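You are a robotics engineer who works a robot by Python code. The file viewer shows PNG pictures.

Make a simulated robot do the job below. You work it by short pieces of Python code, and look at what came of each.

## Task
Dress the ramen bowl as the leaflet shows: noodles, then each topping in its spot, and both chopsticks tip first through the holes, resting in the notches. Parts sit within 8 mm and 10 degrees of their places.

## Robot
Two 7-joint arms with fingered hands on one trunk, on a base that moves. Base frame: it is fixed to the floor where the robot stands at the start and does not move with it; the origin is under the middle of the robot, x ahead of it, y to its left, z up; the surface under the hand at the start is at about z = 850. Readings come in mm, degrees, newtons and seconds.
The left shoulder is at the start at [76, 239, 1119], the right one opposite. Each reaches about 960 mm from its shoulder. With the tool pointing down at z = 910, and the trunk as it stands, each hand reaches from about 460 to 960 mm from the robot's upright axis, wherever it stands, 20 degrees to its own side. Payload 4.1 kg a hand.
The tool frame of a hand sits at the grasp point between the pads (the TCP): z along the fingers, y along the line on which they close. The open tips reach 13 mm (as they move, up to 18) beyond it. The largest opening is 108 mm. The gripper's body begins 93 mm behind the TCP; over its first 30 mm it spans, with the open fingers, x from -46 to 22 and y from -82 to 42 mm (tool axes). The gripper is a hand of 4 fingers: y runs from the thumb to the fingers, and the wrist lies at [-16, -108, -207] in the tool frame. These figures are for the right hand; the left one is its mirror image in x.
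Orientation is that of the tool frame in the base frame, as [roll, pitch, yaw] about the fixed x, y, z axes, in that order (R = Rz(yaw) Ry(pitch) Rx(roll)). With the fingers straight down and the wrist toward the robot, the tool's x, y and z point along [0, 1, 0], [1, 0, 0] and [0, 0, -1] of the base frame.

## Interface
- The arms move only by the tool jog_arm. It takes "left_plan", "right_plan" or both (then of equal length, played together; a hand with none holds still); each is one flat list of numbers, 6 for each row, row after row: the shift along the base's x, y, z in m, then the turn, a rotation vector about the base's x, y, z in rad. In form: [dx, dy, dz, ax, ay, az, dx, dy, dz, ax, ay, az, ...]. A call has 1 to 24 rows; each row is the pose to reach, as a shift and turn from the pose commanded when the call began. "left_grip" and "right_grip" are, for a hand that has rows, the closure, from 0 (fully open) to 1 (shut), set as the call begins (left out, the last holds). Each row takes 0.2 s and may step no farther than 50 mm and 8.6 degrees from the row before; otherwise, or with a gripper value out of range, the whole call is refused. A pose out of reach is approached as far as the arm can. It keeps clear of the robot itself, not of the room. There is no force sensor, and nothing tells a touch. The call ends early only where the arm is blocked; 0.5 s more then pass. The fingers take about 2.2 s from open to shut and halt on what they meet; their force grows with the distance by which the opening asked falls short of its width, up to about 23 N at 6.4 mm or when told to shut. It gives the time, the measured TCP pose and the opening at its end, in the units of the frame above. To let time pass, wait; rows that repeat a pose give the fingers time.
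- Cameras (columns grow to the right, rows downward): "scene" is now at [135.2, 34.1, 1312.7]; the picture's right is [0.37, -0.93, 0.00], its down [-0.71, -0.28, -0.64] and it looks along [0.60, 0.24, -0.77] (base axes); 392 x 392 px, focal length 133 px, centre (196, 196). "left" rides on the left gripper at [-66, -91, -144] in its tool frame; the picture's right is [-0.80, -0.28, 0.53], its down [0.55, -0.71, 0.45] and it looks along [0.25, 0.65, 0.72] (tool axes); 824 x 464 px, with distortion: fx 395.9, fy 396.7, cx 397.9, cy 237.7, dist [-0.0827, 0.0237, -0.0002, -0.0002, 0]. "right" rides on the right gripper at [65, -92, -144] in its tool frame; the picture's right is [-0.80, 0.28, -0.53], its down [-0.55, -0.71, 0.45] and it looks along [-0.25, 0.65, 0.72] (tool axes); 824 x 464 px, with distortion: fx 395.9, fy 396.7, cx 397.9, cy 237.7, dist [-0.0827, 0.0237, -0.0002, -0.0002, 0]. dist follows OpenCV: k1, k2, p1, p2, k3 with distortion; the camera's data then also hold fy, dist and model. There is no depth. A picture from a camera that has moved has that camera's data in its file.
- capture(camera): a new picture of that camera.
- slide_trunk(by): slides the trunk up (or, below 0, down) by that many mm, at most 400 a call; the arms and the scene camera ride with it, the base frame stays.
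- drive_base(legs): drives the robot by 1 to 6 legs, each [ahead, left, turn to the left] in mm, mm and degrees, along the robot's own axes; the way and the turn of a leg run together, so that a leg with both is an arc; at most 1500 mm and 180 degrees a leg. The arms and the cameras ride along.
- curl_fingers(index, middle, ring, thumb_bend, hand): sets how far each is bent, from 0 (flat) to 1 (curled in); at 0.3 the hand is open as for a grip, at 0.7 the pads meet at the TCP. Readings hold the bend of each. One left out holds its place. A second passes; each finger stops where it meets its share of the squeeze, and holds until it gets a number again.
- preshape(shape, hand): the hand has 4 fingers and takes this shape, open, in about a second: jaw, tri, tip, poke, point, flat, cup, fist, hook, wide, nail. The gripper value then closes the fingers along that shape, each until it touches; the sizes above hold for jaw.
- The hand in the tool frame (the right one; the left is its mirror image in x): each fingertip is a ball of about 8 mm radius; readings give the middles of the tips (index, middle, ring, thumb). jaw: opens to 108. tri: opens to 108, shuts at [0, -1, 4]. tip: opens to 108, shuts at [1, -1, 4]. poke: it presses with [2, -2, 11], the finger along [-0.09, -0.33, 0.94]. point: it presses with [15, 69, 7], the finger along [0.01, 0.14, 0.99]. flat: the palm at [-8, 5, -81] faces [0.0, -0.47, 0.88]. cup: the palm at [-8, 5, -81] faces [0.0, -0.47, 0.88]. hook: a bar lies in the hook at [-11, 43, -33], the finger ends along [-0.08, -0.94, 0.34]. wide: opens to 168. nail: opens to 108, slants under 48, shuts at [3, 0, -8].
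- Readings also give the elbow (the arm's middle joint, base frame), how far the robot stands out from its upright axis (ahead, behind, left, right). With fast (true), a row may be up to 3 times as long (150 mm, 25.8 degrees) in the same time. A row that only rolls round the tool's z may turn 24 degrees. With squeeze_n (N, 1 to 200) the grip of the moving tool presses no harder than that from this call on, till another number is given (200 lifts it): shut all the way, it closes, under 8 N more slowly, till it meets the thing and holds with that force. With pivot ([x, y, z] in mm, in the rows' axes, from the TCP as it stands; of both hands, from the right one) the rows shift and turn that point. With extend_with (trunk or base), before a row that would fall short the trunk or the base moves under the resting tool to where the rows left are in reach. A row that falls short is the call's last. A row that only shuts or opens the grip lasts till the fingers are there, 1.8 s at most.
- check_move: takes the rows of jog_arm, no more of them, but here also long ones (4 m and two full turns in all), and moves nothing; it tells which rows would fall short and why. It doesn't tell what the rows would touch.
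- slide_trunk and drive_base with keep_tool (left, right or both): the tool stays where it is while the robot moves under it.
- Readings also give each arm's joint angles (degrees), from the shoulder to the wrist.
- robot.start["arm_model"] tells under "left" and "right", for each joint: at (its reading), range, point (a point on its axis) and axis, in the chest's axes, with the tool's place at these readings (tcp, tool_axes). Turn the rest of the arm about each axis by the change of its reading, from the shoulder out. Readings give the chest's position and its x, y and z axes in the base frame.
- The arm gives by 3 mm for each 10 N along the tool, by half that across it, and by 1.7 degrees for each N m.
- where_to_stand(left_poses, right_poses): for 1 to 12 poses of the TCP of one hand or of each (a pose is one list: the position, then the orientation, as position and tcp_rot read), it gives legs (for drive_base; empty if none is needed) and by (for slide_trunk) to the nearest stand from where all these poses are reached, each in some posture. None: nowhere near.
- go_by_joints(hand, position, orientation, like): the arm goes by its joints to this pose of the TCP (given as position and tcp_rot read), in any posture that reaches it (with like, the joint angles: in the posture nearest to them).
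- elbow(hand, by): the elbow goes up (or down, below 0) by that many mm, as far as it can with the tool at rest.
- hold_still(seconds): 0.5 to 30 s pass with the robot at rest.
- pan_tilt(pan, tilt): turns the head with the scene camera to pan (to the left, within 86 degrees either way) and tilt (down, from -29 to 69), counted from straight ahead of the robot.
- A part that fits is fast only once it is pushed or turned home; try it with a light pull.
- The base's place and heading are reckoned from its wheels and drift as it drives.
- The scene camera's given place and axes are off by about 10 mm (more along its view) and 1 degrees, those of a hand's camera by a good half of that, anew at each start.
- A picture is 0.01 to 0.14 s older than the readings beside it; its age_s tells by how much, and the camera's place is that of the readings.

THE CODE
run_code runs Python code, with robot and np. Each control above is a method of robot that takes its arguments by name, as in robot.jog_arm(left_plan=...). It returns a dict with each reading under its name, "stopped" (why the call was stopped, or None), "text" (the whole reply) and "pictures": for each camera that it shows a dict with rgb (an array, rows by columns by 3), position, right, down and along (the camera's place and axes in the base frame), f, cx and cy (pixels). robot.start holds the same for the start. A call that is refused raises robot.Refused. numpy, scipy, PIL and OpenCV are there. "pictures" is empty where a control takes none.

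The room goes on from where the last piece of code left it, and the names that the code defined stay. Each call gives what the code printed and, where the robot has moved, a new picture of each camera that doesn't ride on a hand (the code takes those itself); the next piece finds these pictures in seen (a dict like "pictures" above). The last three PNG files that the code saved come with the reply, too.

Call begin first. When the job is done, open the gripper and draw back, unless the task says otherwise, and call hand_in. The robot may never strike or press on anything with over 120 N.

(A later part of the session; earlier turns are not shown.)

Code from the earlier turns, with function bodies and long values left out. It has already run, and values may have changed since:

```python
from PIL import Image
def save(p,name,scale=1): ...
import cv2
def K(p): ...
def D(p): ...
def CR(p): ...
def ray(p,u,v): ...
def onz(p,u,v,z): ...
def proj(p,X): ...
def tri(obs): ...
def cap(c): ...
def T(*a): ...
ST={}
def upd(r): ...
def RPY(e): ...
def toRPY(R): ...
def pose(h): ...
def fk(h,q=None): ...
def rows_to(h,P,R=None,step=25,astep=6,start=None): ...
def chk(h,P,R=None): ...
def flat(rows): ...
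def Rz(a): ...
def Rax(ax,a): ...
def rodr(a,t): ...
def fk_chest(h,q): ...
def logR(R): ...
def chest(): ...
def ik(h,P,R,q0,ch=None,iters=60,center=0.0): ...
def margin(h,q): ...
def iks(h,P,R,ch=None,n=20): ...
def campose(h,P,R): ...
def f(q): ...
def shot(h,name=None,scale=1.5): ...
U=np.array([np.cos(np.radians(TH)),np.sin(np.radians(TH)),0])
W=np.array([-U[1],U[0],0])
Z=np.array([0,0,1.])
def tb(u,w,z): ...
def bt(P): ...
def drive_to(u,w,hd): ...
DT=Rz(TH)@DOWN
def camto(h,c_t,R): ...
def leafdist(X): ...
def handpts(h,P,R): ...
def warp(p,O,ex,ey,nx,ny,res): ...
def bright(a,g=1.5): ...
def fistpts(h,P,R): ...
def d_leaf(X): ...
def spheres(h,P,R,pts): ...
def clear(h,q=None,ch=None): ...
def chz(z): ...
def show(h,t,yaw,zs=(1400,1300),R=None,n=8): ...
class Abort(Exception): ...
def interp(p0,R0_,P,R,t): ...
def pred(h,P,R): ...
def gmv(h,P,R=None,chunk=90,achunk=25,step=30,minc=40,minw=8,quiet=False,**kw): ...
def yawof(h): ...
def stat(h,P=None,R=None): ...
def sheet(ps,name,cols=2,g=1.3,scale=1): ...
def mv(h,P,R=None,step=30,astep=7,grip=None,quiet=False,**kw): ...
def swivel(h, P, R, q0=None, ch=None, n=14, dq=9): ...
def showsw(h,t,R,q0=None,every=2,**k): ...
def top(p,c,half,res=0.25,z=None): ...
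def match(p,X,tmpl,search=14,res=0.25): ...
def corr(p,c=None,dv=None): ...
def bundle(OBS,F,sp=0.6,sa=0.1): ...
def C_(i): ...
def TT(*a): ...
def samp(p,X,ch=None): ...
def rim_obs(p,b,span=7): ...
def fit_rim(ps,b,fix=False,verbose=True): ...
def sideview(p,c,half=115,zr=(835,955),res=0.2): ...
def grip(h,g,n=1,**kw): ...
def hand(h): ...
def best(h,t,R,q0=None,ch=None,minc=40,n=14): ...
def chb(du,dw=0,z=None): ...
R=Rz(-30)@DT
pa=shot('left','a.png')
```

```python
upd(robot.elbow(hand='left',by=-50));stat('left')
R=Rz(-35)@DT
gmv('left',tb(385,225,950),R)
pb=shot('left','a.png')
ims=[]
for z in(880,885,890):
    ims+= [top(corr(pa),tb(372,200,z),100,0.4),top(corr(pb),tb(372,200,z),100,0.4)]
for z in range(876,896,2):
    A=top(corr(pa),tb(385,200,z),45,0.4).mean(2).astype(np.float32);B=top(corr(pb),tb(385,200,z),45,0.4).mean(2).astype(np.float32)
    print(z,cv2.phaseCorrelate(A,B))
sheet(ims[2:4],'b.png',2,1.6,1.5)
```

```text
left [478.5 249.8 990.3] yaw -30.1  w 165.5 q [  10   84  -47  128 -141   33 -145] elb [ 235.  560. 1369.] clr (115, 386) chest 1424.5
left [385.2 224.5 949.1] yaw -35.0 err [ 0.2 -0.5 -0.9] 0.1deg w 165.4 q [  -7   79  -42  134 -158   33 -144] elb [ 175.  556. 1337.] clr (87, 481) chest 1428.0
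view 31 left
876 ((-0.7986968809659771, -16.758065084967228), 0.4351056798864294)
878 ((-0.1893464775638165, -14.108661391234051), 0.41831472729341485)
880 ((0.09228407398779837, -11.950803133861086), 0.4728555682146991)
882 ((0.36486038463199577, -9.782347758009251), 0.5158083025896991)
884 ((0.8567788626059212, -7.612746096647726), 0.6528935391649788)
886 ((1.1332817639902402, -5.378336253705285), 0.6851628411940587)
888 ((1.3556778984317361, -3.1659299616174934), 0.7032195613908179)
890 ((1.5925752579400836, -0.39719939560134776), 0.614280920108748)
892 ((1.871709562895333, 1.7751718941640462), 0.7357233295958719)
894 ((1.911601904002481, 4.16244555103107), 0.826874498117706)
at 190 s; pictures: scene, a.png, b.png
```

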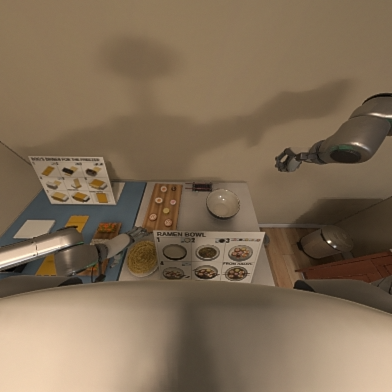

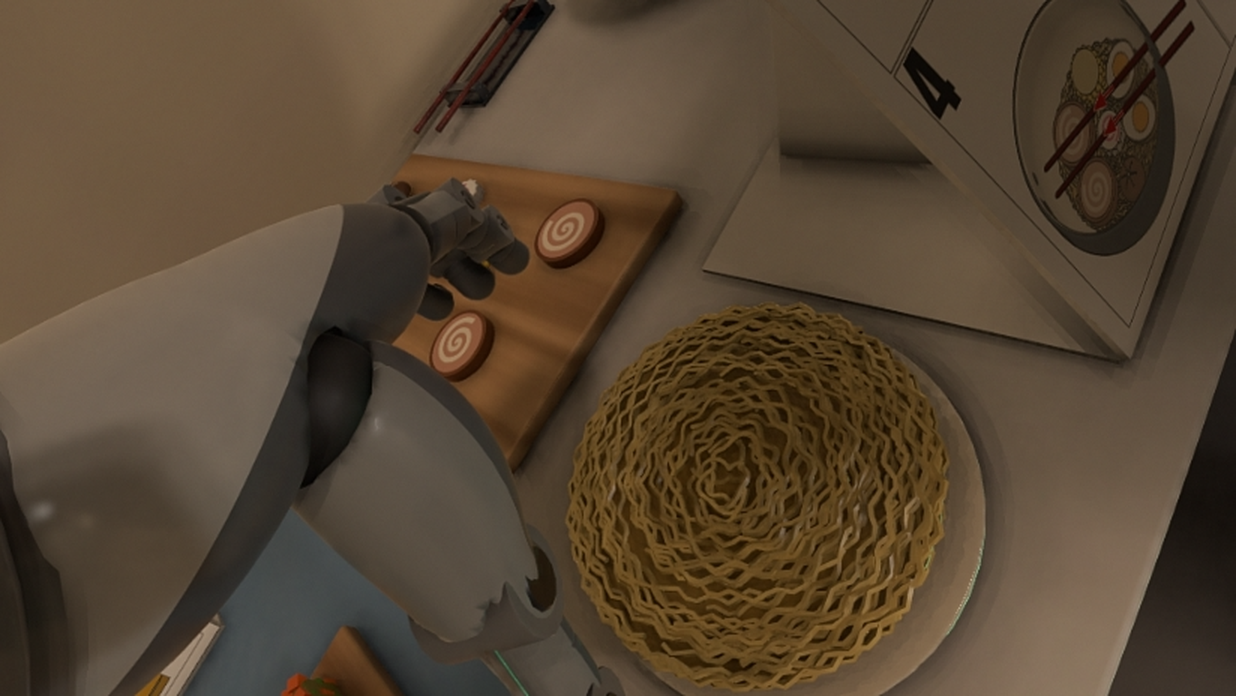

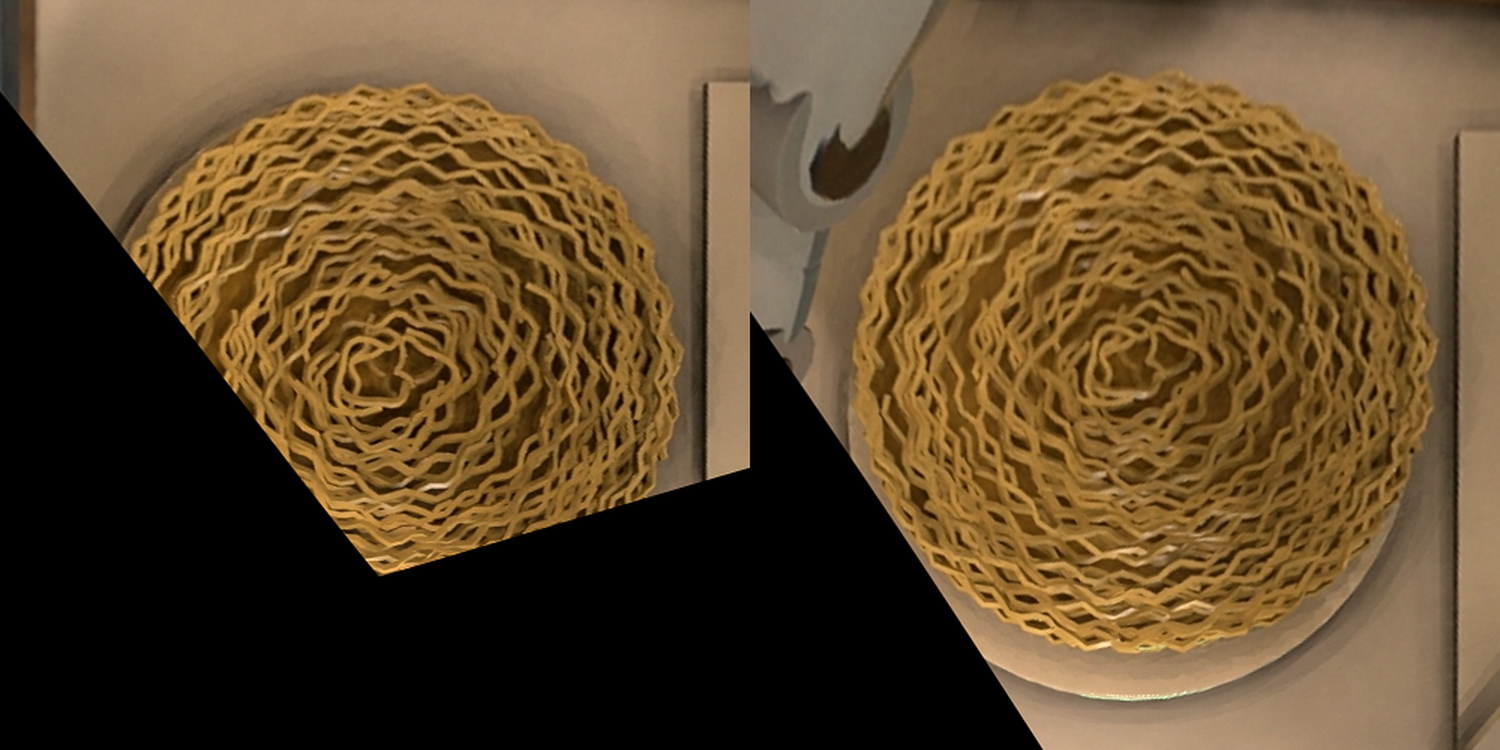

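```python
def tipsW(h):
    P,R=pose(h);return P+np.array(ST[h+'_fingertips'])@R.T
def overlay(p,pts,name,scale=2,r=None,g=1.5,crop=None):
    q=corr(p);im=cv2.resize(bright(p['rgb'],g),None,fx=scale,fy=scale,interpolation=cv2.INTER_CUBIC)
    for X in pts:
        uv=proj(q,X)[0]*scale
        if abs(uv).max()>9000:continue
        rr=2 if r is None else int(r*q['f']/np.linalg.norm(X-q['position'])*scale)
        cv2.circle(im,(int(uv[0]),int(uv[1])),rr,(0,255,0),1)
    if crop is not None:im=im[crop[1]*scale:crop[3]*scale,crop[0]*scale:crop[2]*scale]
    if name:Image.fromarray(im).save(name)
    return im
NC=tb(373,195.4,0);R=Rz(-35)@DT
PN=NC-R@np.array([9,1.4,0]);PN[2]=895
print(bt(PN));print(chk('left',PN-Z*27,R)['text'][:100])
gmv('left',PN+Z*25,R);gmv('left',PN,R,step=12)
p=shot('left');overlay(p,tipsW('left'),'a.png',r=8);print(bt(tipsW('left')))
```

```text
[366.7 188.8 895. ]
every row is in reach
left fingertips at the last pose, as now bent (base frame): [[372.0, 261.0, 88
  elbow up -> [ 199.4  558.3 1347.8] 51
left [365.2 187.9 920.6] yaw -35.3 err [-1.5 -0.9  0.6] 0.5deg w 165.5 q [  -9   71  -44  134 -165   39 -145] elb [ 158.  534. 1278.] clr (49, 502) chest 1426.6
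  elbow up -> [ 157.3  537.9 1274.9] 52
left [365.7 187.9 893.6] yaw -34.8 err [-1.  -1.  -1.4] 0.3deg w 165.5 q [ -11   67  -43  130 -164   36 -149] elb [ 148.  529. 1260.] clr (53, 500) chest 1427.1
view 32 left
[[435.4 128.2 912.7]
 [446.4 142.3 911.9]
 [456.4 157.5 915.9]
 [297.5 246.2 909.5]]
at 194 s; pictures: scene, a.png
```

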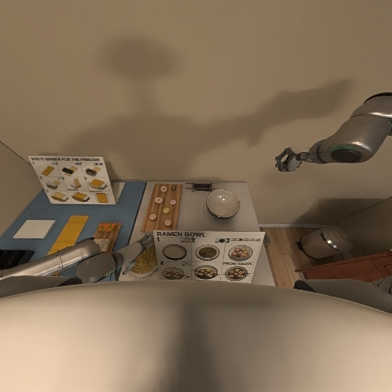

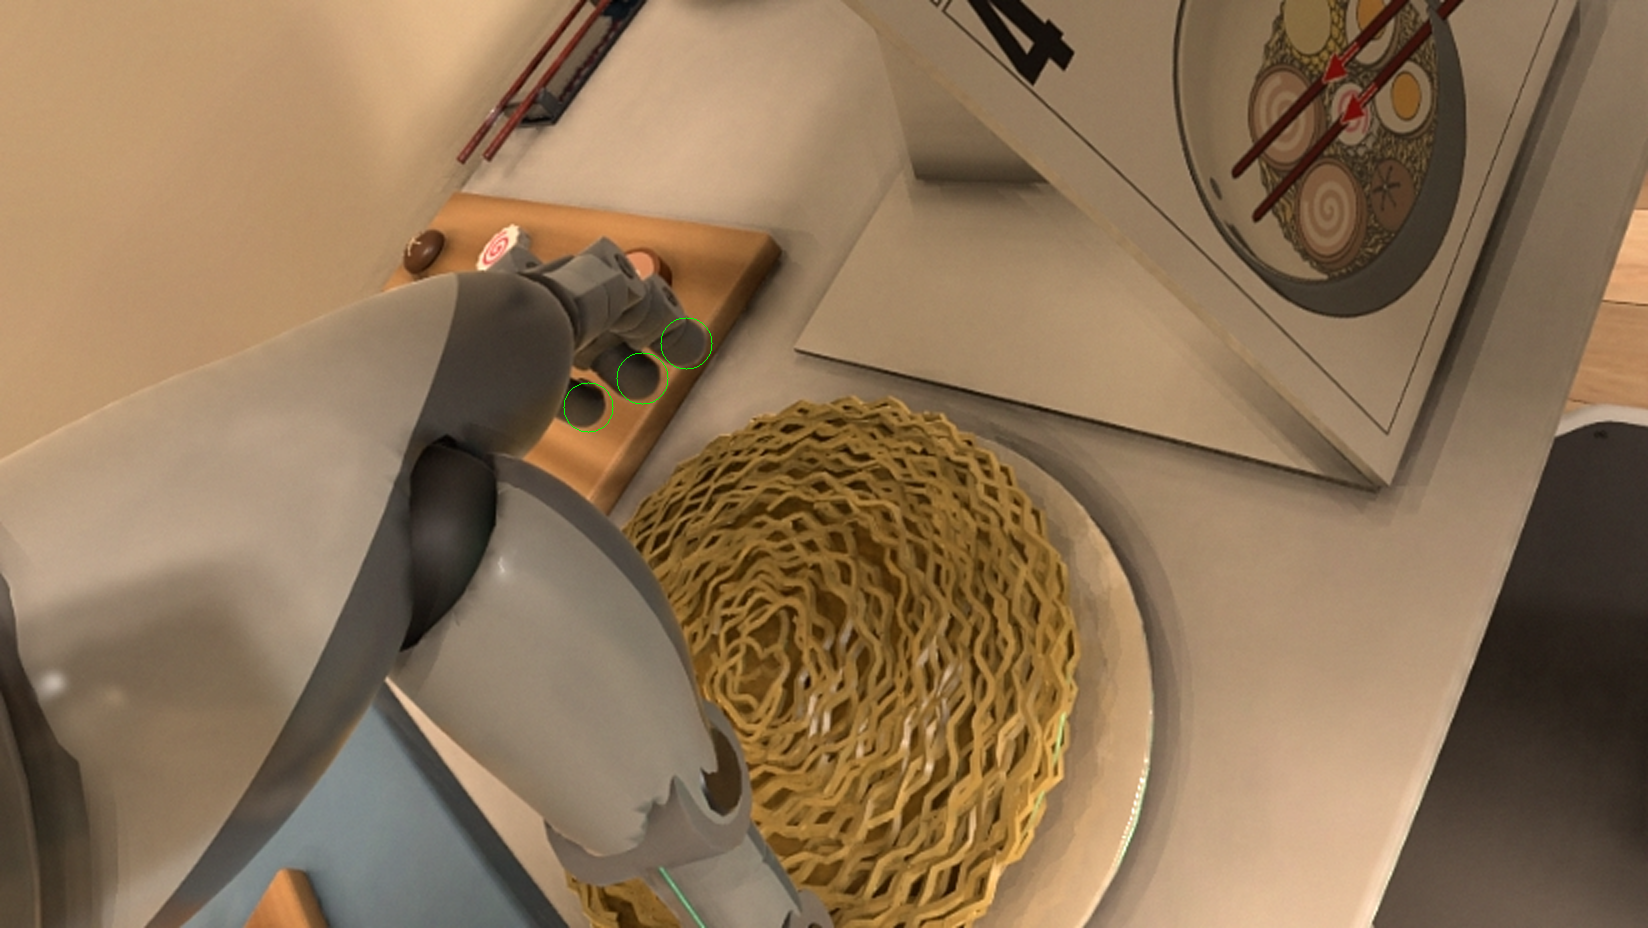

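```python
def clear_arm(h,q):
    c,C=chest();p,R,pts,_=fk_chest(h,q);S=spheres(h,C@p+c,C@R,pts@C.T+c)[:18]
    return float((d_leaf(S[:,:3])-S[:,3]).min())
def gmv(h,P,R=None,chunk=90,achunk=25,step=30,minc=35,minw=8,quiet=False,tol=8,**kw):
    P=np.array(P,float)
    ps,Rs=pose(h)
    if R is None:R=Rs
    n=int(max(1,np.ceil(np.linalg.norm(P-ps)/chunk),np.ceil(np.degrees(np.linalg.norm(logR(R@Rs.T)))/achunk)))
    for i in range(n):
        Pi,Ri=interp(ps,Rs,P,R,(i+1)/n)
        q,e,(cl,cw)=pred(h,Pi,Ri)
        if clear_arm(h,q)<65:
            r=upd(robot.elbow(hand=h,by=50));print('  elbow up ->',bt(ST[h+'_elbow']),cl)
            q,e,(cl,cw)=pred(h,Pi,Ri)
        if cl<minc or cw<minw: raise Abort(f'clearance {cl} {cw} at {bt(Pi)}')
        r=mv(h,Pi,Ri,step=step,quiet=True,**kw)
        pe=np.linalg.norm(pose(h)[0]-Pi)
        if r['stopped'] or pe>tol: 
            stat(h);raise Abort(f'stopped {r["stopped"]} err {pe:.1f}')
    if not quiet:stat(h,P,R)
    return r
PN[2]=870
gmv('left',PN,R,step=8)
print(bt(tipsW('left')),np.linalg.norm((tipsW('left')-NC)[:,:2],axis=1))
p=shot('left','a.png')
```

```text
left [366.5 189.8 870.9] yaw -34.9 err [-0.2  1.   0.9] 0.3deg w 166.8 q [ -11   65  -44  125 -165   34 -151] elb [ 141.  518. 1247.] clr (58, 499) chest 1427.0
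[[436.1 130.  889.8]
 [447.1 144.1 889. ]
 [457.1 159.3 893. ]
 [298.3 248.2 887. ]] [90.9 90.2 91.6 91.5]
view 33 left
at 195 s; pictures: scene, a.png
```

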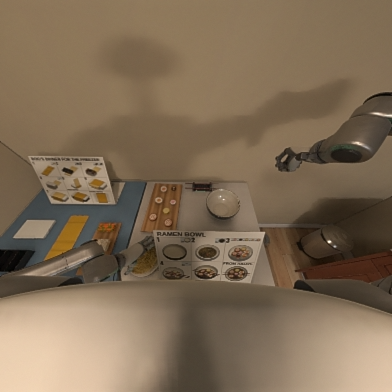

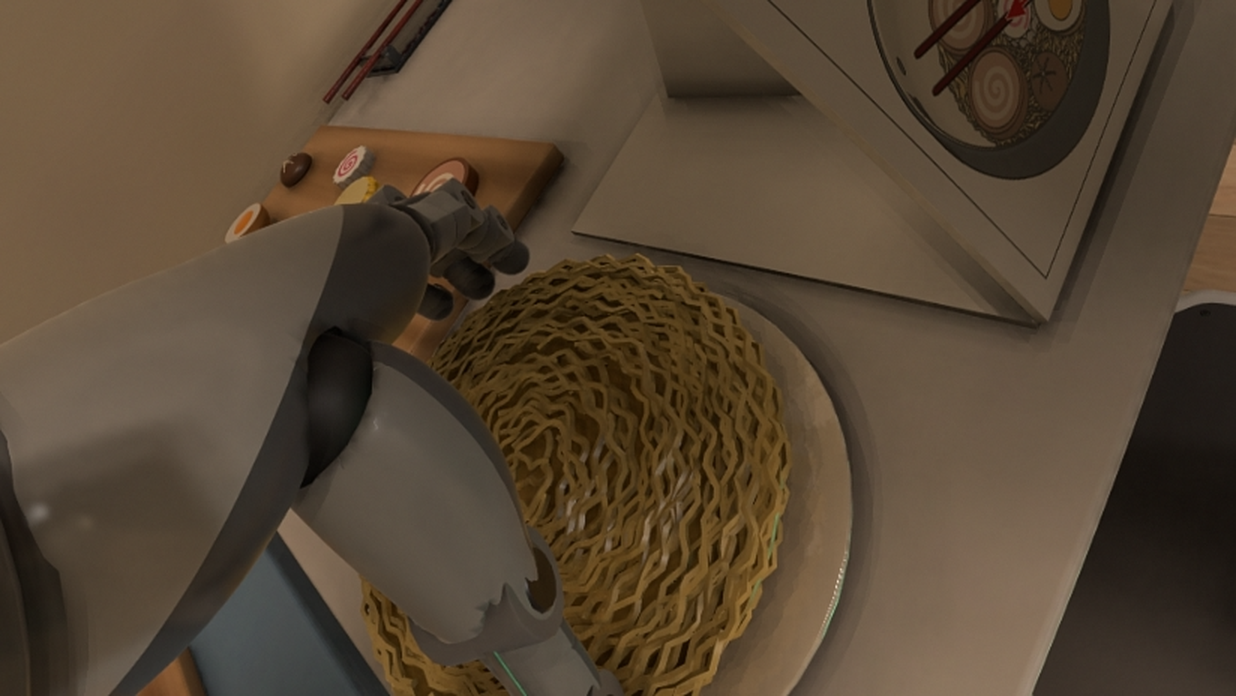

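```python
r=grip('left',0.3,n=2,squeeze_n=10);hand('left')
upd(robot.hold_still(seconds=1));hand('left')
print(bt(tipsW('left')),np.linalg.norm((tipsW('left')-NC)[:,:2],axis=1));stat('left')
p=shot('left','a.png')
```

```text
left wide w 156.4 bend [0.2, 0.2, 0.2, 0.0] [[-8.8, 80.6, -9.7], [9.7, 80.9, -9.7], [27.9, 79.2, -10.5], [9.8, -89.7, -15.1]]
left wide w 157.4 bend [0.2, 0.2, 0.2, 0.0] [[-8.8, 80.6, -9.7], [9.7, 80.9, -9.7], [27.9, 79.2, -10.5], [10.3, -90.1, -15.7]]
[[428.5 136.1 881.2]
 [439.4 151.1 881.2]
 [448.4 167.  882. ]
 [299.7 249.7 888.1]] [81.2 79.8 80.6 91.2]
left [367.5 189.6 871.9] yaw -35.0  w 157.4 q [ -11   65  -44  126 -164   34 -151] elb [ 141.  518. 1247.] clr (57, 498) chest 1427.0
view 34 left
at 197 s; pictures: scene, a.png
```

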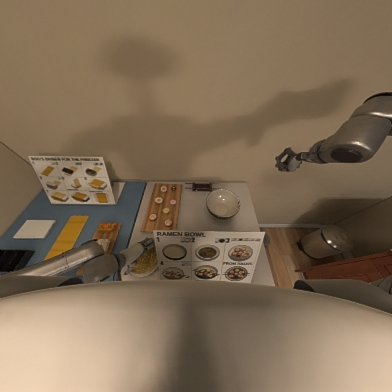

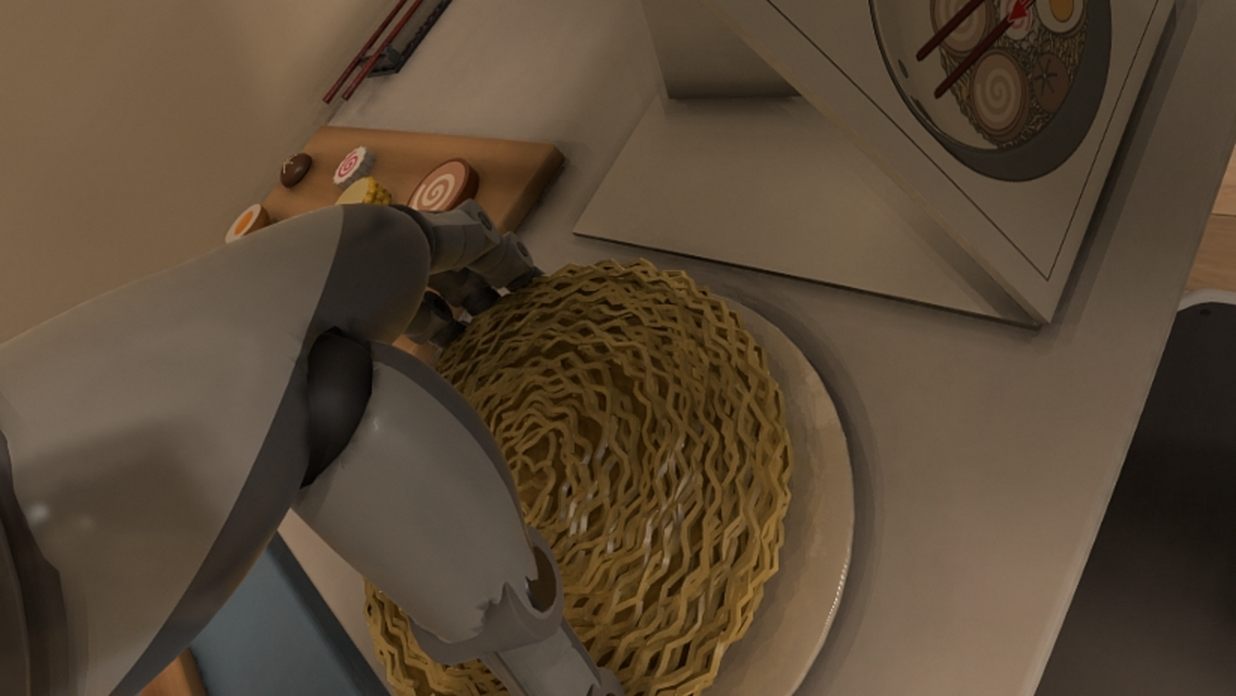

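```python
p0=p
mv('left',pose('left')[0]+Z*8,R,step=4);hand('left')
p=shot('left')
Image.fromarray(bright(np.hstack([p0['rgb'][100:,220:620],p['rgb'][100:,220:620]]),1.8)).resize((1600,728),Image.LANCZOS).save('a.png')
```

```text
left [368.  191.1 879.9] yaw -34.9 err [0.5 1.5 0. ] 0.1deg w 148.3 q [ -11   66  -43  127 -164   34 -150] elb [ 143.  521. 1251.] clr (57, 499) chest 1427.0
left wide w 148.3 bend [0.22, 0.21, 0.2, 0.0] [[-8.3, 77.9, -8.1], [9.4, 80.3, -8.8], [26.8, 77.7, -11.4], [10.2, -84.0, -12.0]]
view 35 left
at 198 s; pictures: scene, a.png
```

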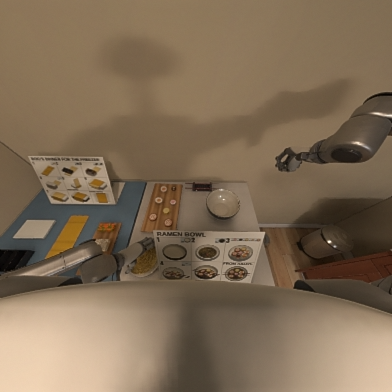

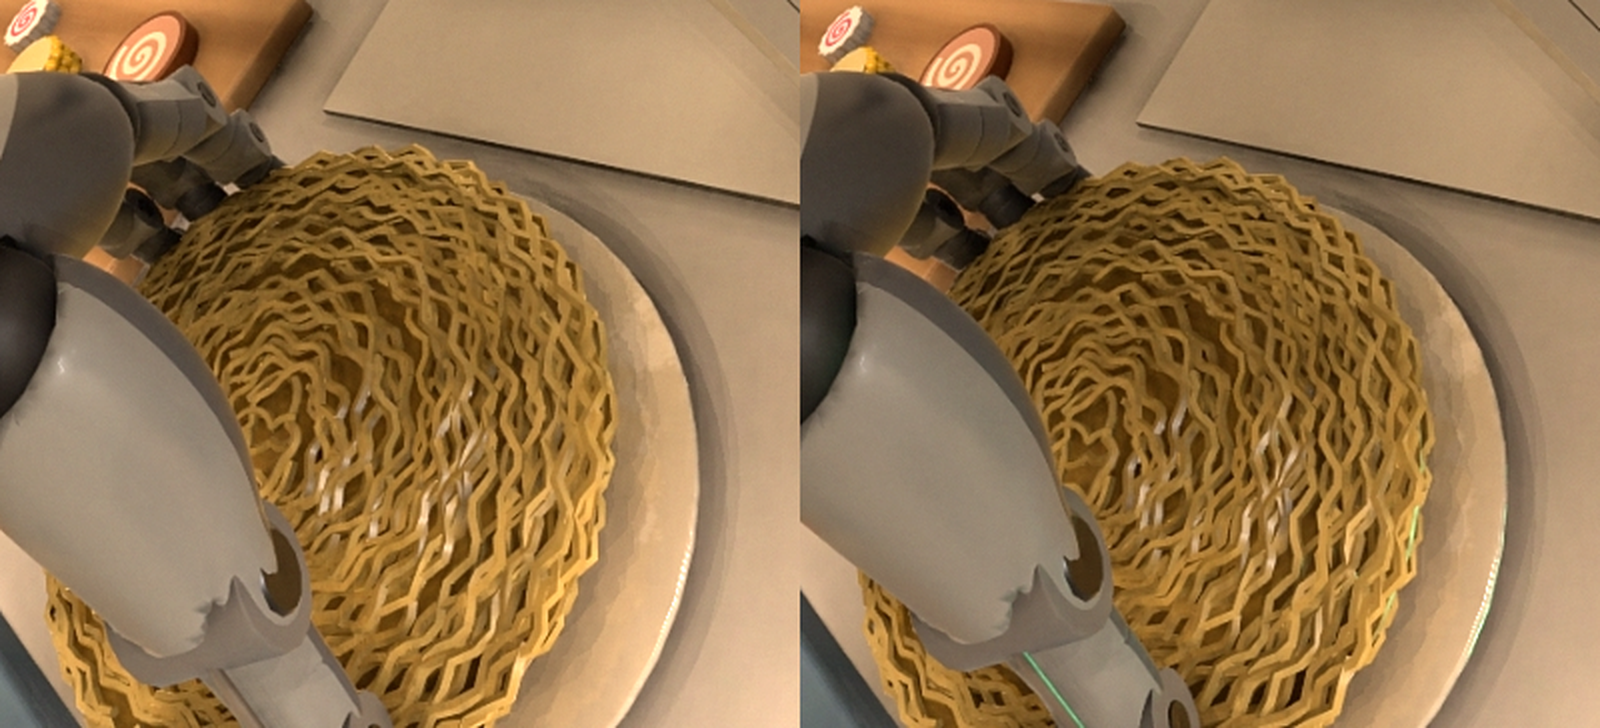

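```python
grip('left',0);hand('left')
gmv('left',tb(380,215,940),R)
pc=shot('left')
gmv('left',tb(480,250,990),Rz(-30)@DT)
gmv('left',tb(640,180,1080),Rz(-15)@DT)
gmv('left',tb(700,80,1030),Rz(0)@DT)
gmv('right',tb(740,-230,1100),Rz(35)@Rax(W,-10)@DT)
p=shot('right','a.png')
sheet([top(corr(pb),tb(373,195.4,890),100,0.4),top(corr(pc),tb(373,195.4,890),100,0.4)],'b.png',2,1.6)
```

```text
left wide w 168.0 bend [0.12, 0.14, 0.11, 0.0] [[-8.8, 91.2, -18.6], [9.8, 91.0, -18.8], [27.2, 91.3, -22.6], [10.9, -90.6, -15.6]]
left [379.7 214.1 939.5] yaw -34.9 err [-0.3 -0.9 -0.5] 0.3deg w 165.7 q [ -10   76  -39  133 -158   34 -147] elb [ 160.  548. 1308.] clr (79, 488) chest 1426.9
view 36 left
left [480.7 252.4 988.3] yaw -30.2 err [ 0.7  2.4 -1.7] 0.3deg w 165.8 q [   4   82  -40  127 -138   33 -151] elb [ 216.  555. 1357.] clr (116, 386) chest 1426.7
left [ 638.4  179.7 1080. ] yaw -15.1 err [-1.6 -0.3  0. ] 0.3deg w 165.8 q [  29   63  -35  120 -134   66 -140] elb [ 349.  502. 1286.] clr (112, 232) chest 1427.8
left [ 699.3   80.1 1032.7] yaw 0.1 err [-0.7  0.1  2.7] 0.1deg w 166.0 q [  37   41  -42  109 -154   82 -125] elb [ 428.  388. 1213.] clr (124, 173) chest 1428.9
right [ 739.4 -228.6 1101.8] yaw 34.9 err [-0.6  1.4  1.8] 0.4deg w 0.0 q [  76   66  -91  102 -124   24 -138] elb [ 469. -566. 1456.] clr (167, 141) chest 1428.5
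view 37 right
at 212 s; pictures: scene, a.png, b.png
```

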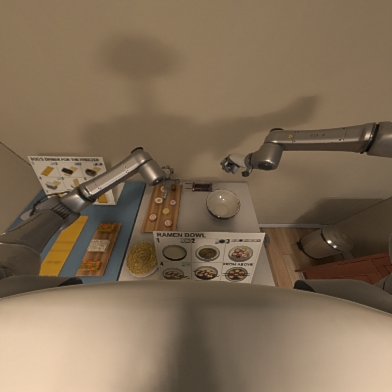

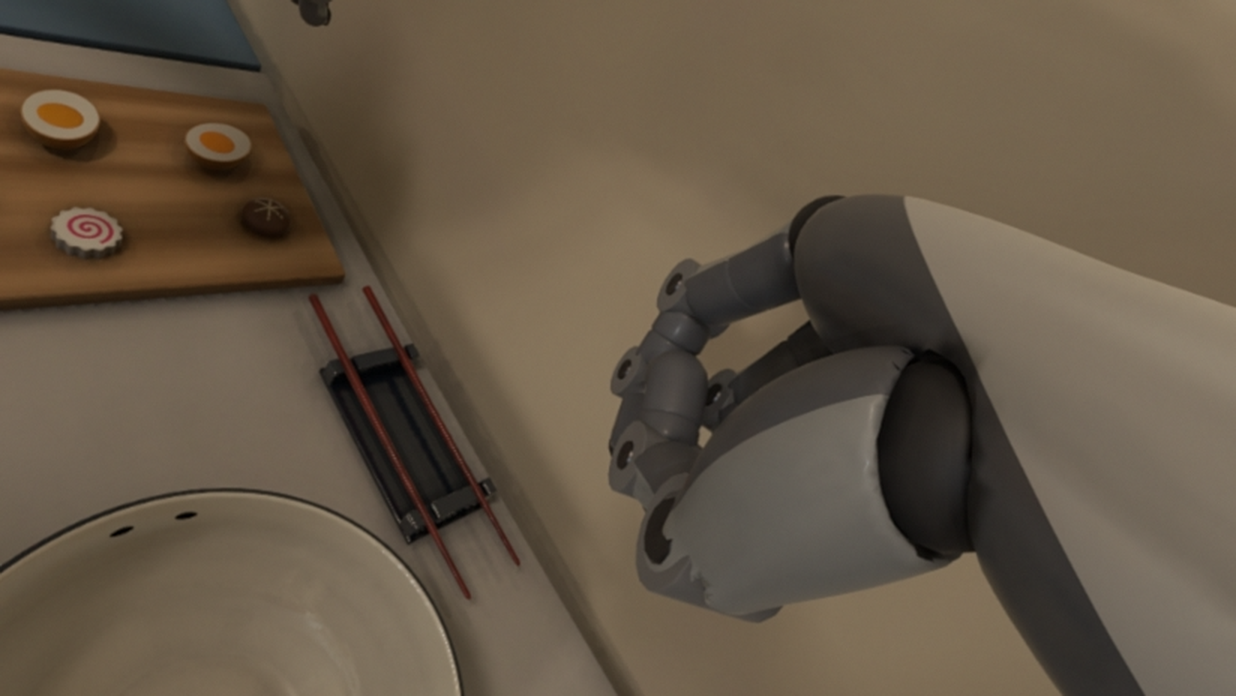

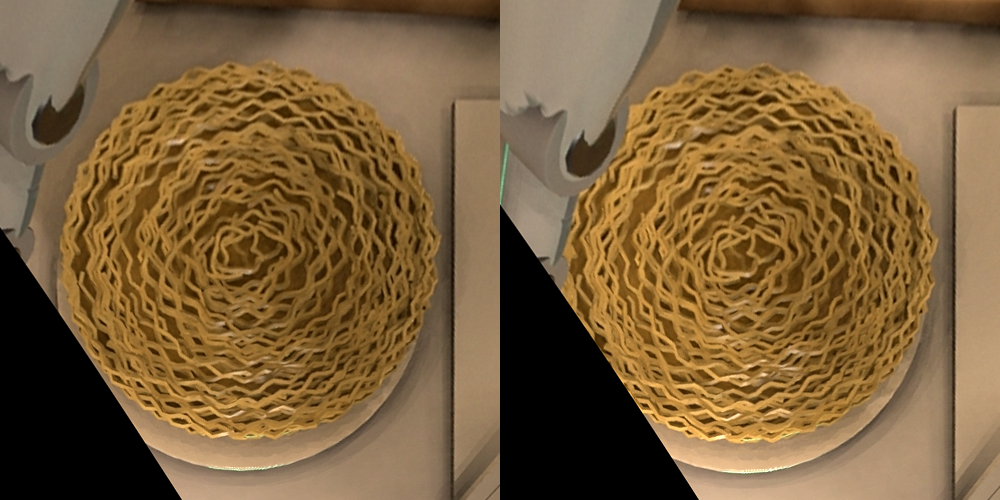

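```python
gmv('right',tb(660,-250,1230),Rz(30)@Rax(W,-15)@DT)
gmv('left',tb(730,20,1060),Rz(0)@DT)
def toolside(p,h,x=5,res=0.3):
    P,R=pose(h);return warp(corr(p),P+R@np.array([x,-125,-150]),R[:,1],R[:,2],int(250/res),int(180/res),res)
p=shot('right','a.png')
sheet([toolside(p,'left')],'b.png',1,1.8)
```

```text
right [ 661.5 -249.2 1229.1] yaw 29.0 err [ 1.5  0.8 -0.9] 0.4deg w 0.0 q [  79   83  -81  127 -127   36 -125] elb [ 384. -622. 1517.] clr (203, 229) chest 1428.7
left [ 730.4   20.2 1059. ] yaw 0.1 err [ 0.4  0.2 -1. ] 0.2deg w 166.0 q [  44   33  -42  103 -154   87 -125] elb [ 471.  334. 1221.] clr (133, 143) chest 1428.6
view 38 right
at 216 s; pictures: scene, a.png, b.png
```

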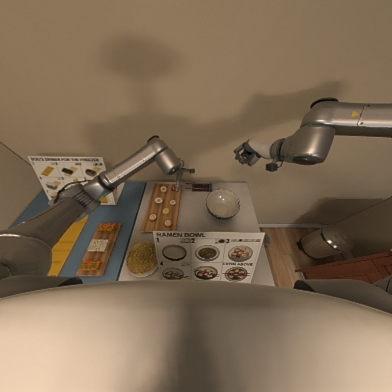

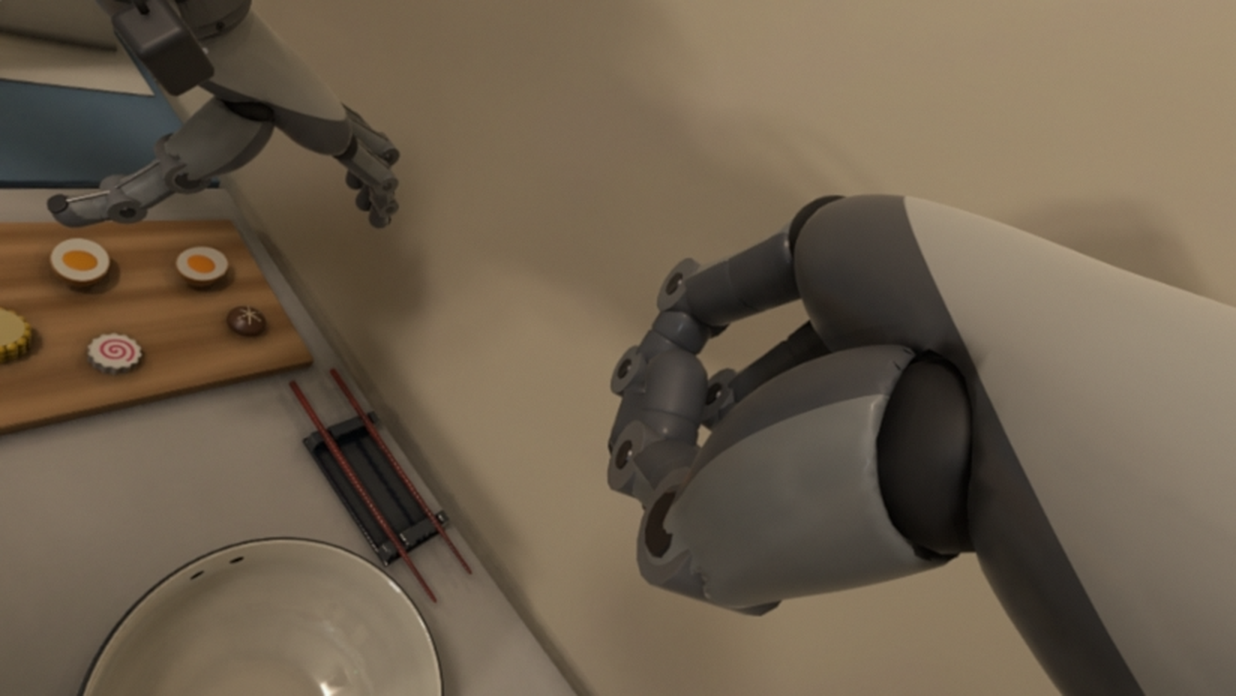

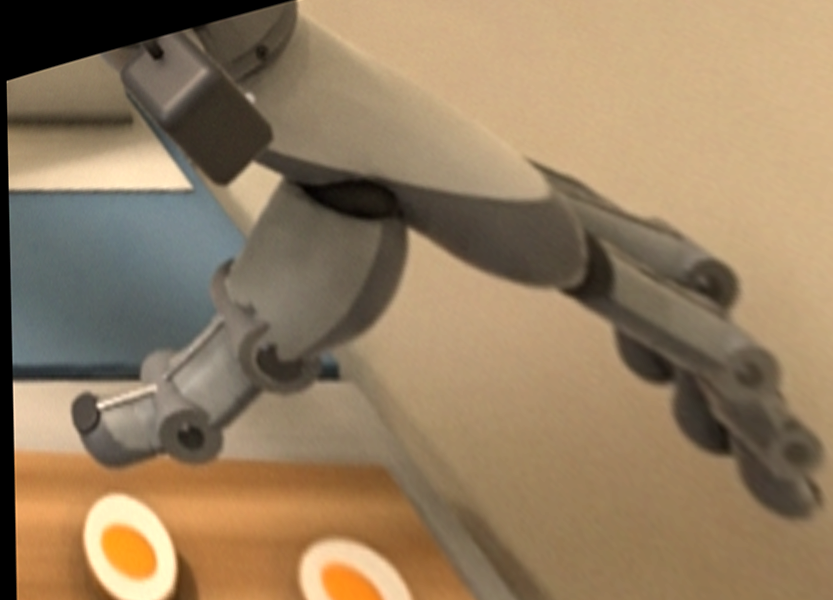

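```python
ims=[]
def curl(h,i=None,m=None,r=None,t=None):
    a={k:v for k,v in dict(index=i,middle=m,ring=r,thumb_bend=t).items() if v is not None}
    return upd(robot.curl_fingers(hand=h,**a))
for fb,tbend in[(0.12,0.15),(0.05,0.3),(0.0,0.4)]:
    curl('left',fb,fb,fb,tbend);hand('left');ims.append(toolside(shot('right'),'left',res=0.45))
upd(robot.preshape(shape='jaw',hand='left'));hand('left');ims.append(toolside(shot('right'),'left',res=0.45))
for fb,tbend in[(0.1,0.15),(0.0,0.3)]:
    curl('left',fb,fb,fb,tbend);hand('left');ims.append(toolside(shot('right'),'left',res=0.45))
sheet(ims,'a.png',3,1.8)
```

```text
left fingers w 141.5 bend [0.19, 0.2, 0.19, 0.13] [[-10.7, 81.9, -7.4], [9.6, 82.0, -3.6], [31.2, 80.1, -8.4], [8.6, -73.9, -3.4]]
view 39 right
left fingers w 147.3 bend [0.05, 0.13, 0.11, 0.28] [[-11.9, 97.9, -20.2], [11.1, 95.2, -8.4], [33.0, 91.5, -15.0], [7.7, -61.6, 1.7]]
view 40 right
left fingers w 157.2 bend [0.0, 0.04, 0.02, 0.24] [[-13.1, 104.4, -27.0], [11.2, 108.6, -15.6], [34.5, 104.5, -24.4], [8.1, -64.4, 0.6]]
view 41 right
left jaw w 107.0 bend [0.3, 0.28, 0.26, 0.22] [[-7.5, 62.4, 2.7], [9.5, 65.3, 3.3], [28.7, 68.9, -1.8], [7.8, -60.6, 2.1]]
view 42 right
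left fingers w 128.7 bend [0.25, 0.16, 0.14, 0.12] [[-9.1, 69.2, 1.7], [10.8, 87.5, -3.0], [31.5, 86.7, -10.1], [8.8, -73.3, -3.4]]
view 43 right
left fingers w 125.9 bend [0.2, 0.06, 0.0, 0.29] [[-10.3, 78.3, -3.4], [10.7, 106.1, -13.6], [35.1, 104.9, -26.4], [7.7, -61.0, 1.5]]
view 44 right
at 224 s; pictures: scene, a.png
```

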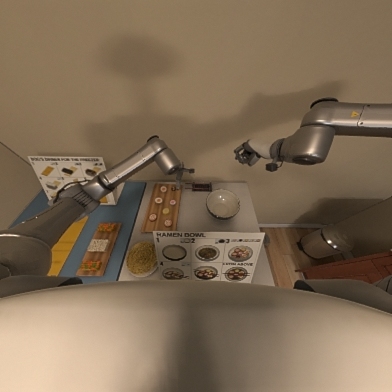

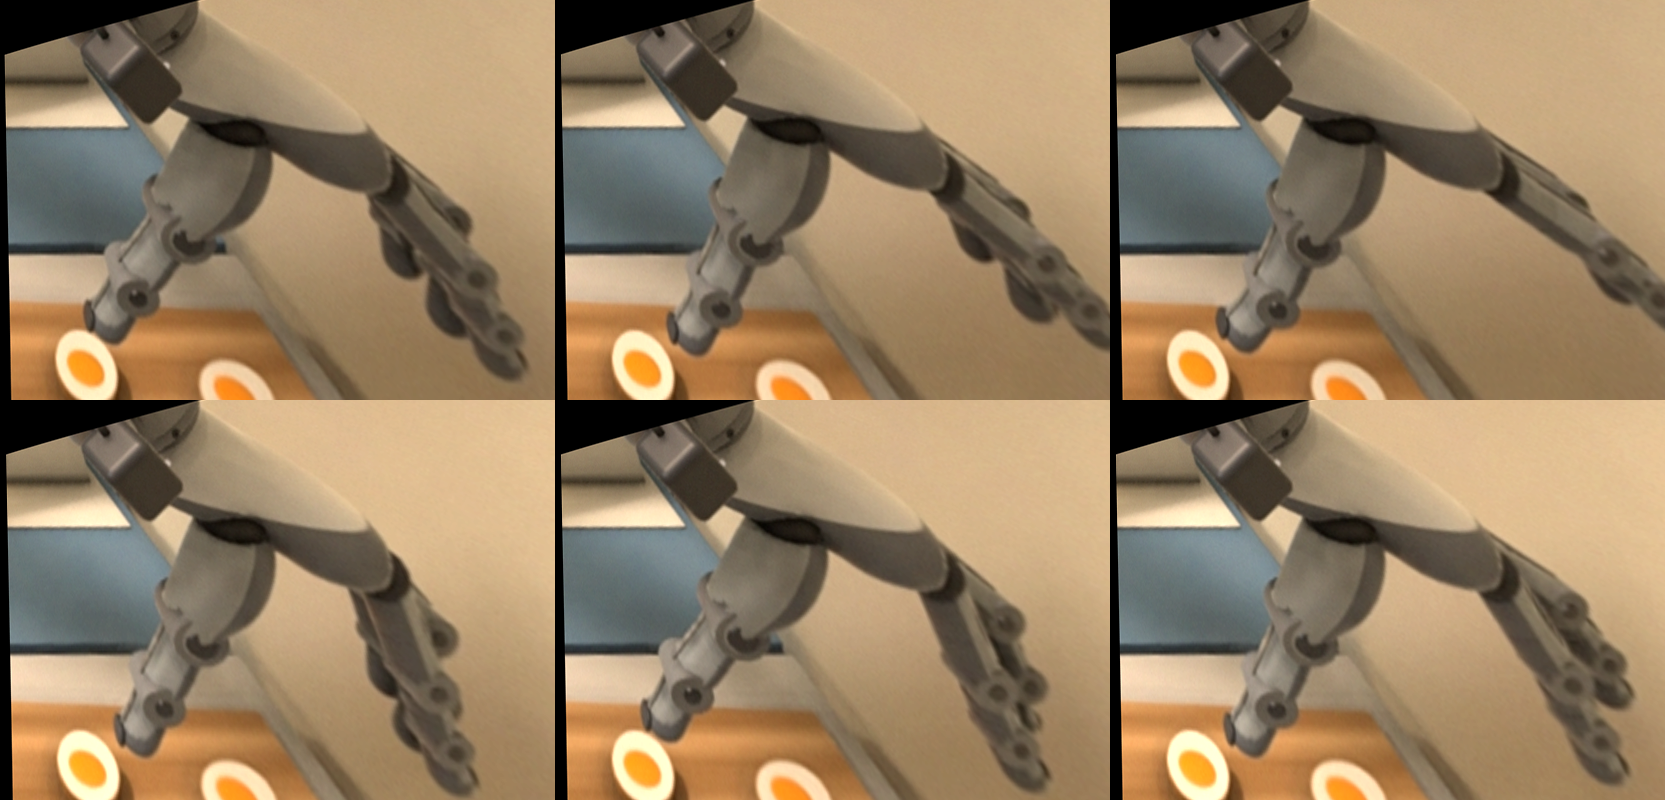

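```python
ims=[]
def toolside(p,h,x=5,res=0.3):
    P,R=pose(h);return warp(corr(p),P+R@np.array([x,-115,-120]),R[:,1],R[:,2],int(250/res),int(150/res),res)
upd(robot.preshape(shape='wide',hand='left'));grip('left',0);upd(robot.hold_still(seconds=1));hand('left')
for tbend in[0.0,0.1,0.2]:
    curl('left',t=tbend);upd(robot.hold_still(seconds=1));hand('left');ims.append(toolside(shot('right'),'left',res=0.42))
for s in['cup','flat','hook']:
    upd(robot.preshape(shape=s,hand='left'));upd(robot.hold_still(seconds=1));hand('left');ims.append(toolside(shot('right'),'left',res=0.42))
sheet(ims,'a.png',3,1.8)
```

```text
left wide w 167.7 bend [0.12, 0.14, 0.11, 0.0] [[-7.9, 92.3, -18.7], [10.2, 93.1, -19.9], [26.2, 91.8, -23.1], [10.6, -89.7, -15.6]]
left fingers w 165.6 bend [0.12, 0.14, 0.11, 0.03] [[-7.9, 92.3, -18.7], [10.2, 93.1, -19.9], [26.2, 91.8, -23.1], [10.1, -88.3, -13.8]]
view 45 right
left fingers w 159.3 bend [0.12, 0.14, 0.11, 0.17] [[-7.9, 92.3, -18.7], [10.2, 93.1, -19.9], [26.2, 91.8, -23.1], [10.2, -80.9, -8.1]]
view 46 right
left fingers w 148.2 bend [0.12, 0.14, 0.11, 0.28] [[-7.9, 92.3, -18.7], [10.2, 93.1, -19.9], [26.2, 91.8, -23.1], [9.0, -69.1, -2.6]]
view 47 right
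left cup w 59.4 bend [0.0, 0.0, 0.0, 0.75] [[-21.0, 106.7, -31.0], [9.3, 119.2, -25.9], [41.0, 107.8, -31.1], [-10.2, 36.8, -14.6]]
view 48 right
left flat w 0.1 bend [0.0, 0.0, 0.0, 0.7] [[-12.5, 103.7, -27.8], [11.3, 113.9, -20.4], [34.8, 105.8, -25.7], [-14.5, 53.4, -30.3]]
view 49 right
left hook w 39.8 bend [0.42, 0.52, 0.58, 0.77] [[-10.0, 51.6, -13.1], [11.1, 40.4, -10.3], [30.7, 33.3, -17.9], [-11.9, 44.6, -21.7]]
view 50 right
at 238 s; pictures: scene, a.png
```

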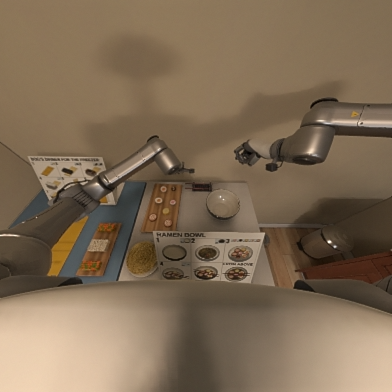

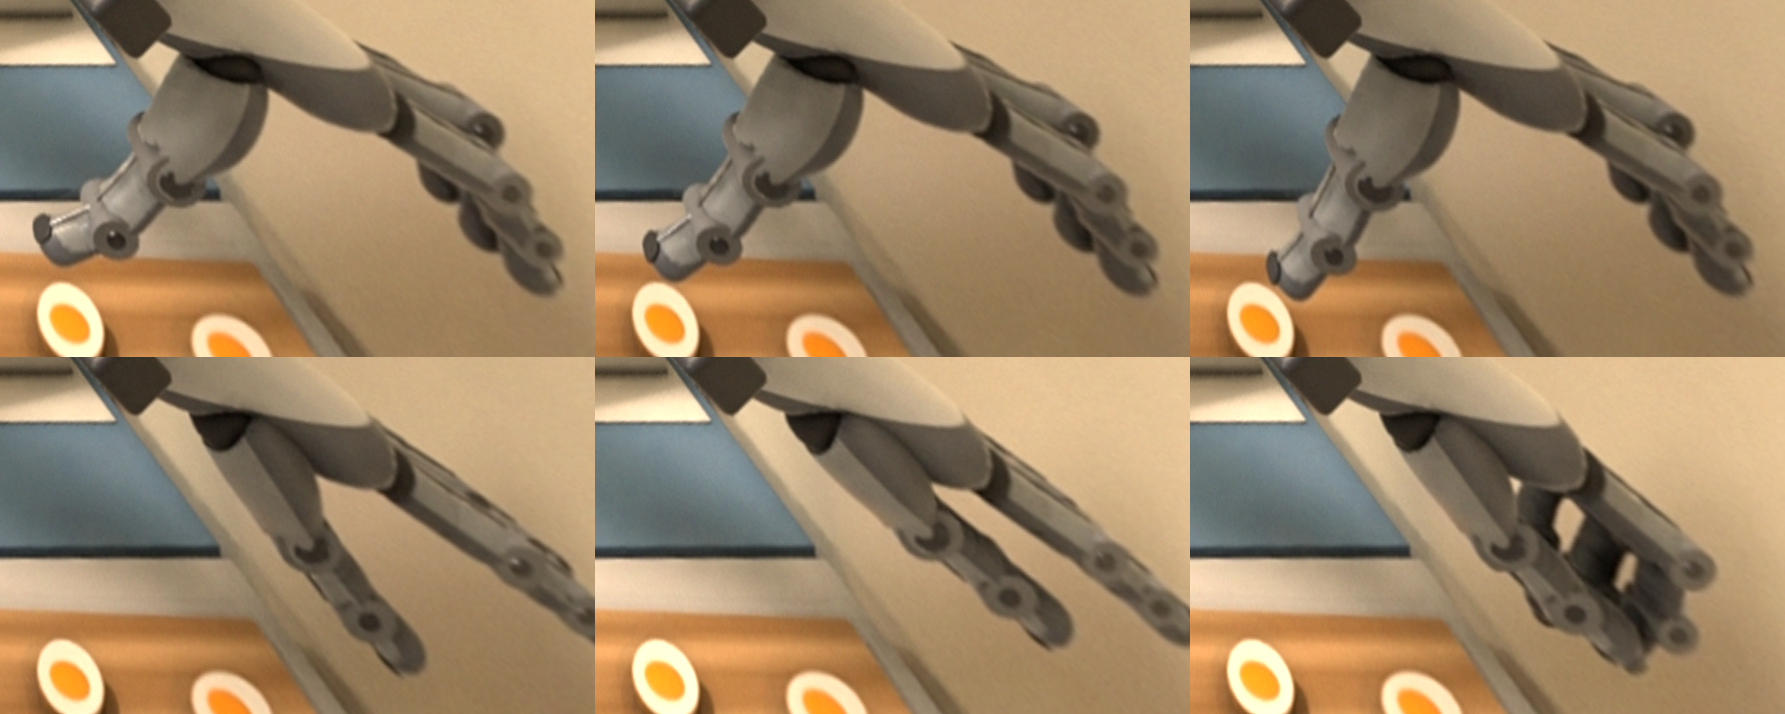

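```python
upd(robot.preshape(shape='jaw',hand='left'));upd(robot.hold_still(seconds=1))
ims=[]
for fb,tbend in[(0.0,0.15),(0.0,0.15),(0.04,0.25),(0.08,0.33)]:
    curl('left',fb,fb,fb,tbend);upd(robot.hold_still(seconds=1.5));hand('left');ims.append(toolside(shot('right'),'left',x=-12,res=0.36))
sheet(ims,'a.png',2,1.8)
```

```text
left fingers w 116.7 bend [0.32, 0.09, 0.01, 0.14] [[-8.0, 57.4, 5.8], [10.7, 101.6, -12.2], [35.2, 104.0, -25.3], [9.4, -73.8, -2.7]]
view 51 right
left fingers w 120.3 bend [0.31, 0.0, 0.0, 0.26] [[-9.2, 60.6, 3.7], [11.4, 114.7, -20.8], [35.6, 106.3, -26.0], [9.4, -73.8, -2.7]]
view 52 right
left fingers w 130.7 bend [0.18, 0.04, 0.04, 0.28] [[-9.7, 79.5, -4.5], [11.2, 108.4, -14.8], [35.0, 101.6, -21.2], [7.6, -64.6, 1.1]]
view 53 right
left fingers w 129.9 bend [0.17, 0.08, 0.08, 0.29] [[-10.5, 81.3, -5.0], [10.8, 101.9, -9.8], [33.0, 95.0, -15.7], [7.5, -63.0, 1.6]]
view 54 right
at 251 s; pictures: scene, a.png
```

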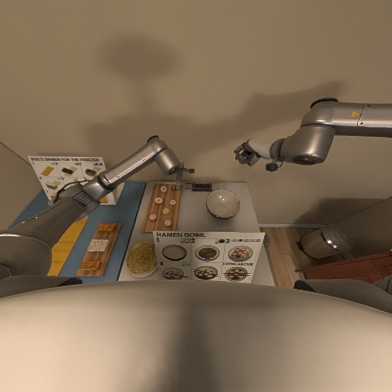

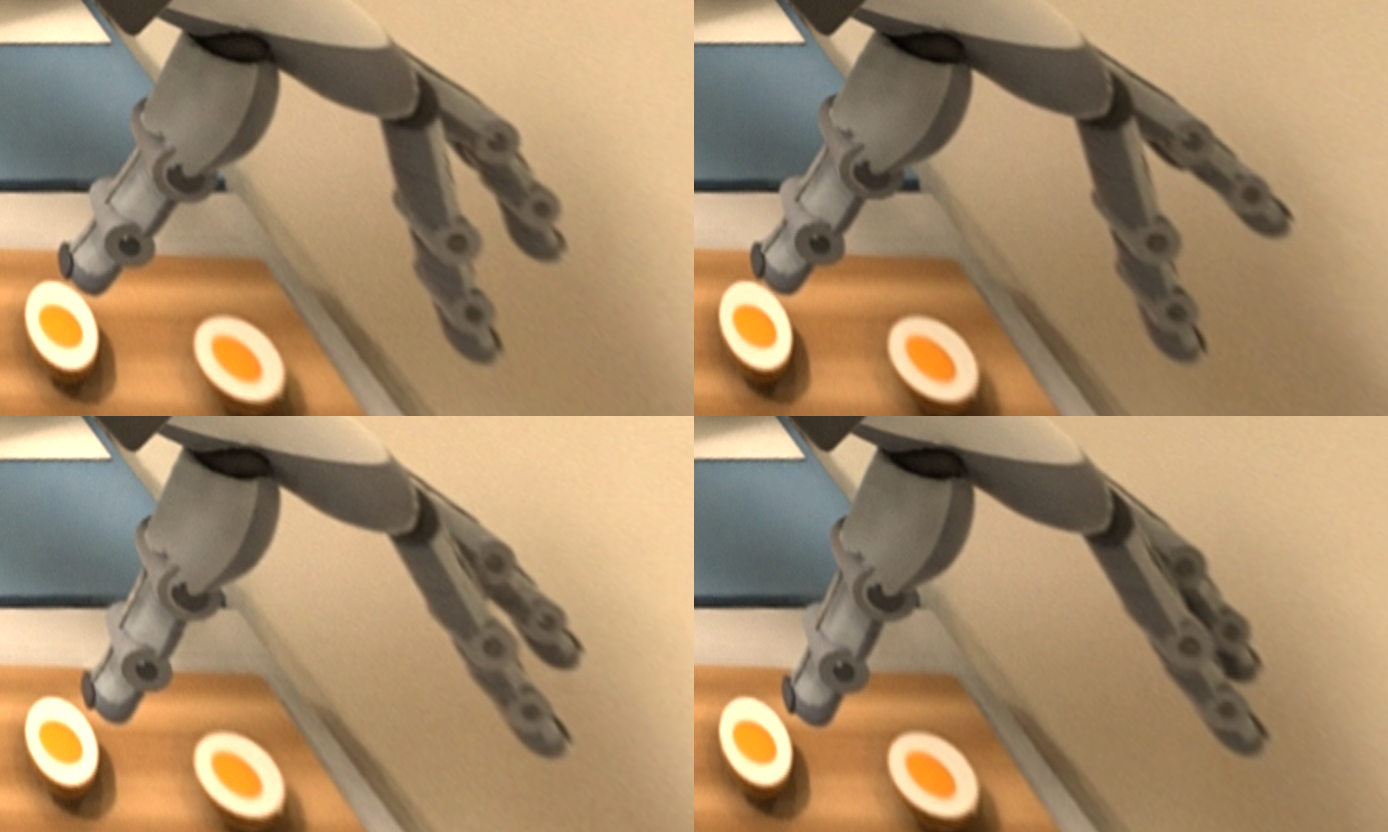

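```python
curl('left',t=0.15);hand('left')
for k in range(2):
    curl('left',0.0,0.0,0.0);hand('left')
curl('left',0.04,0.04,0.04);hand('left')
im1=toolside(shot('right'),'left',x=-12,res=0.36)
curl('left',t=0.35);hand('left')
im2=toolside(shot('right'),'left',x=-5,res=0.36)
sheet([im1,im2],'a.png',2,1.8)
```

```text
left fingers w 143.9 bend [0.15, 0.08, 0.08, 0.22] [[-9.8, 82.9, -7.2], [10.8, 101.9, -9.8], [33.0, 95.0, -15.7], [9.4, -74.0, -3.3]]
left fingers w 151.4 bend [0.1, 0.0, 0.0, 0.28] [[-11.7, 90.8, -12.8], [10.9, 115.7, -21.1], [35.6, 104.7, -26.7], [9.4, -74.0, -3.3]]
left fingers w 166.3 bend [0.0, 0.0, 0.0, 0.27] [[-12.8, 105.0, -27.5], [10.9, 115.7, -21.1], [35.6, 104.7, -26.7], [9.4, -74.0, -3.3]]
left fingers w 163.5 bend [0.0, 0.04, 0.02, 0.27] [[-12.3, 101.9, -23.2], [11.7, 109.2, -15.1], [34.4, 103.3, -23.2], [9.4, -74.0, -3.3]]
view 55 right
left fingers w 154.1 bend [0.0, 0.04, 0.04, 0.29] [[-12.3, 101.9, -23.2], [11.7, 109.2, -15.1], [34.4, 101.4, -21.8], [8.3, -64.0, 1.1]]
view 56 right
at 258 s; pictures: scene, a.png
```

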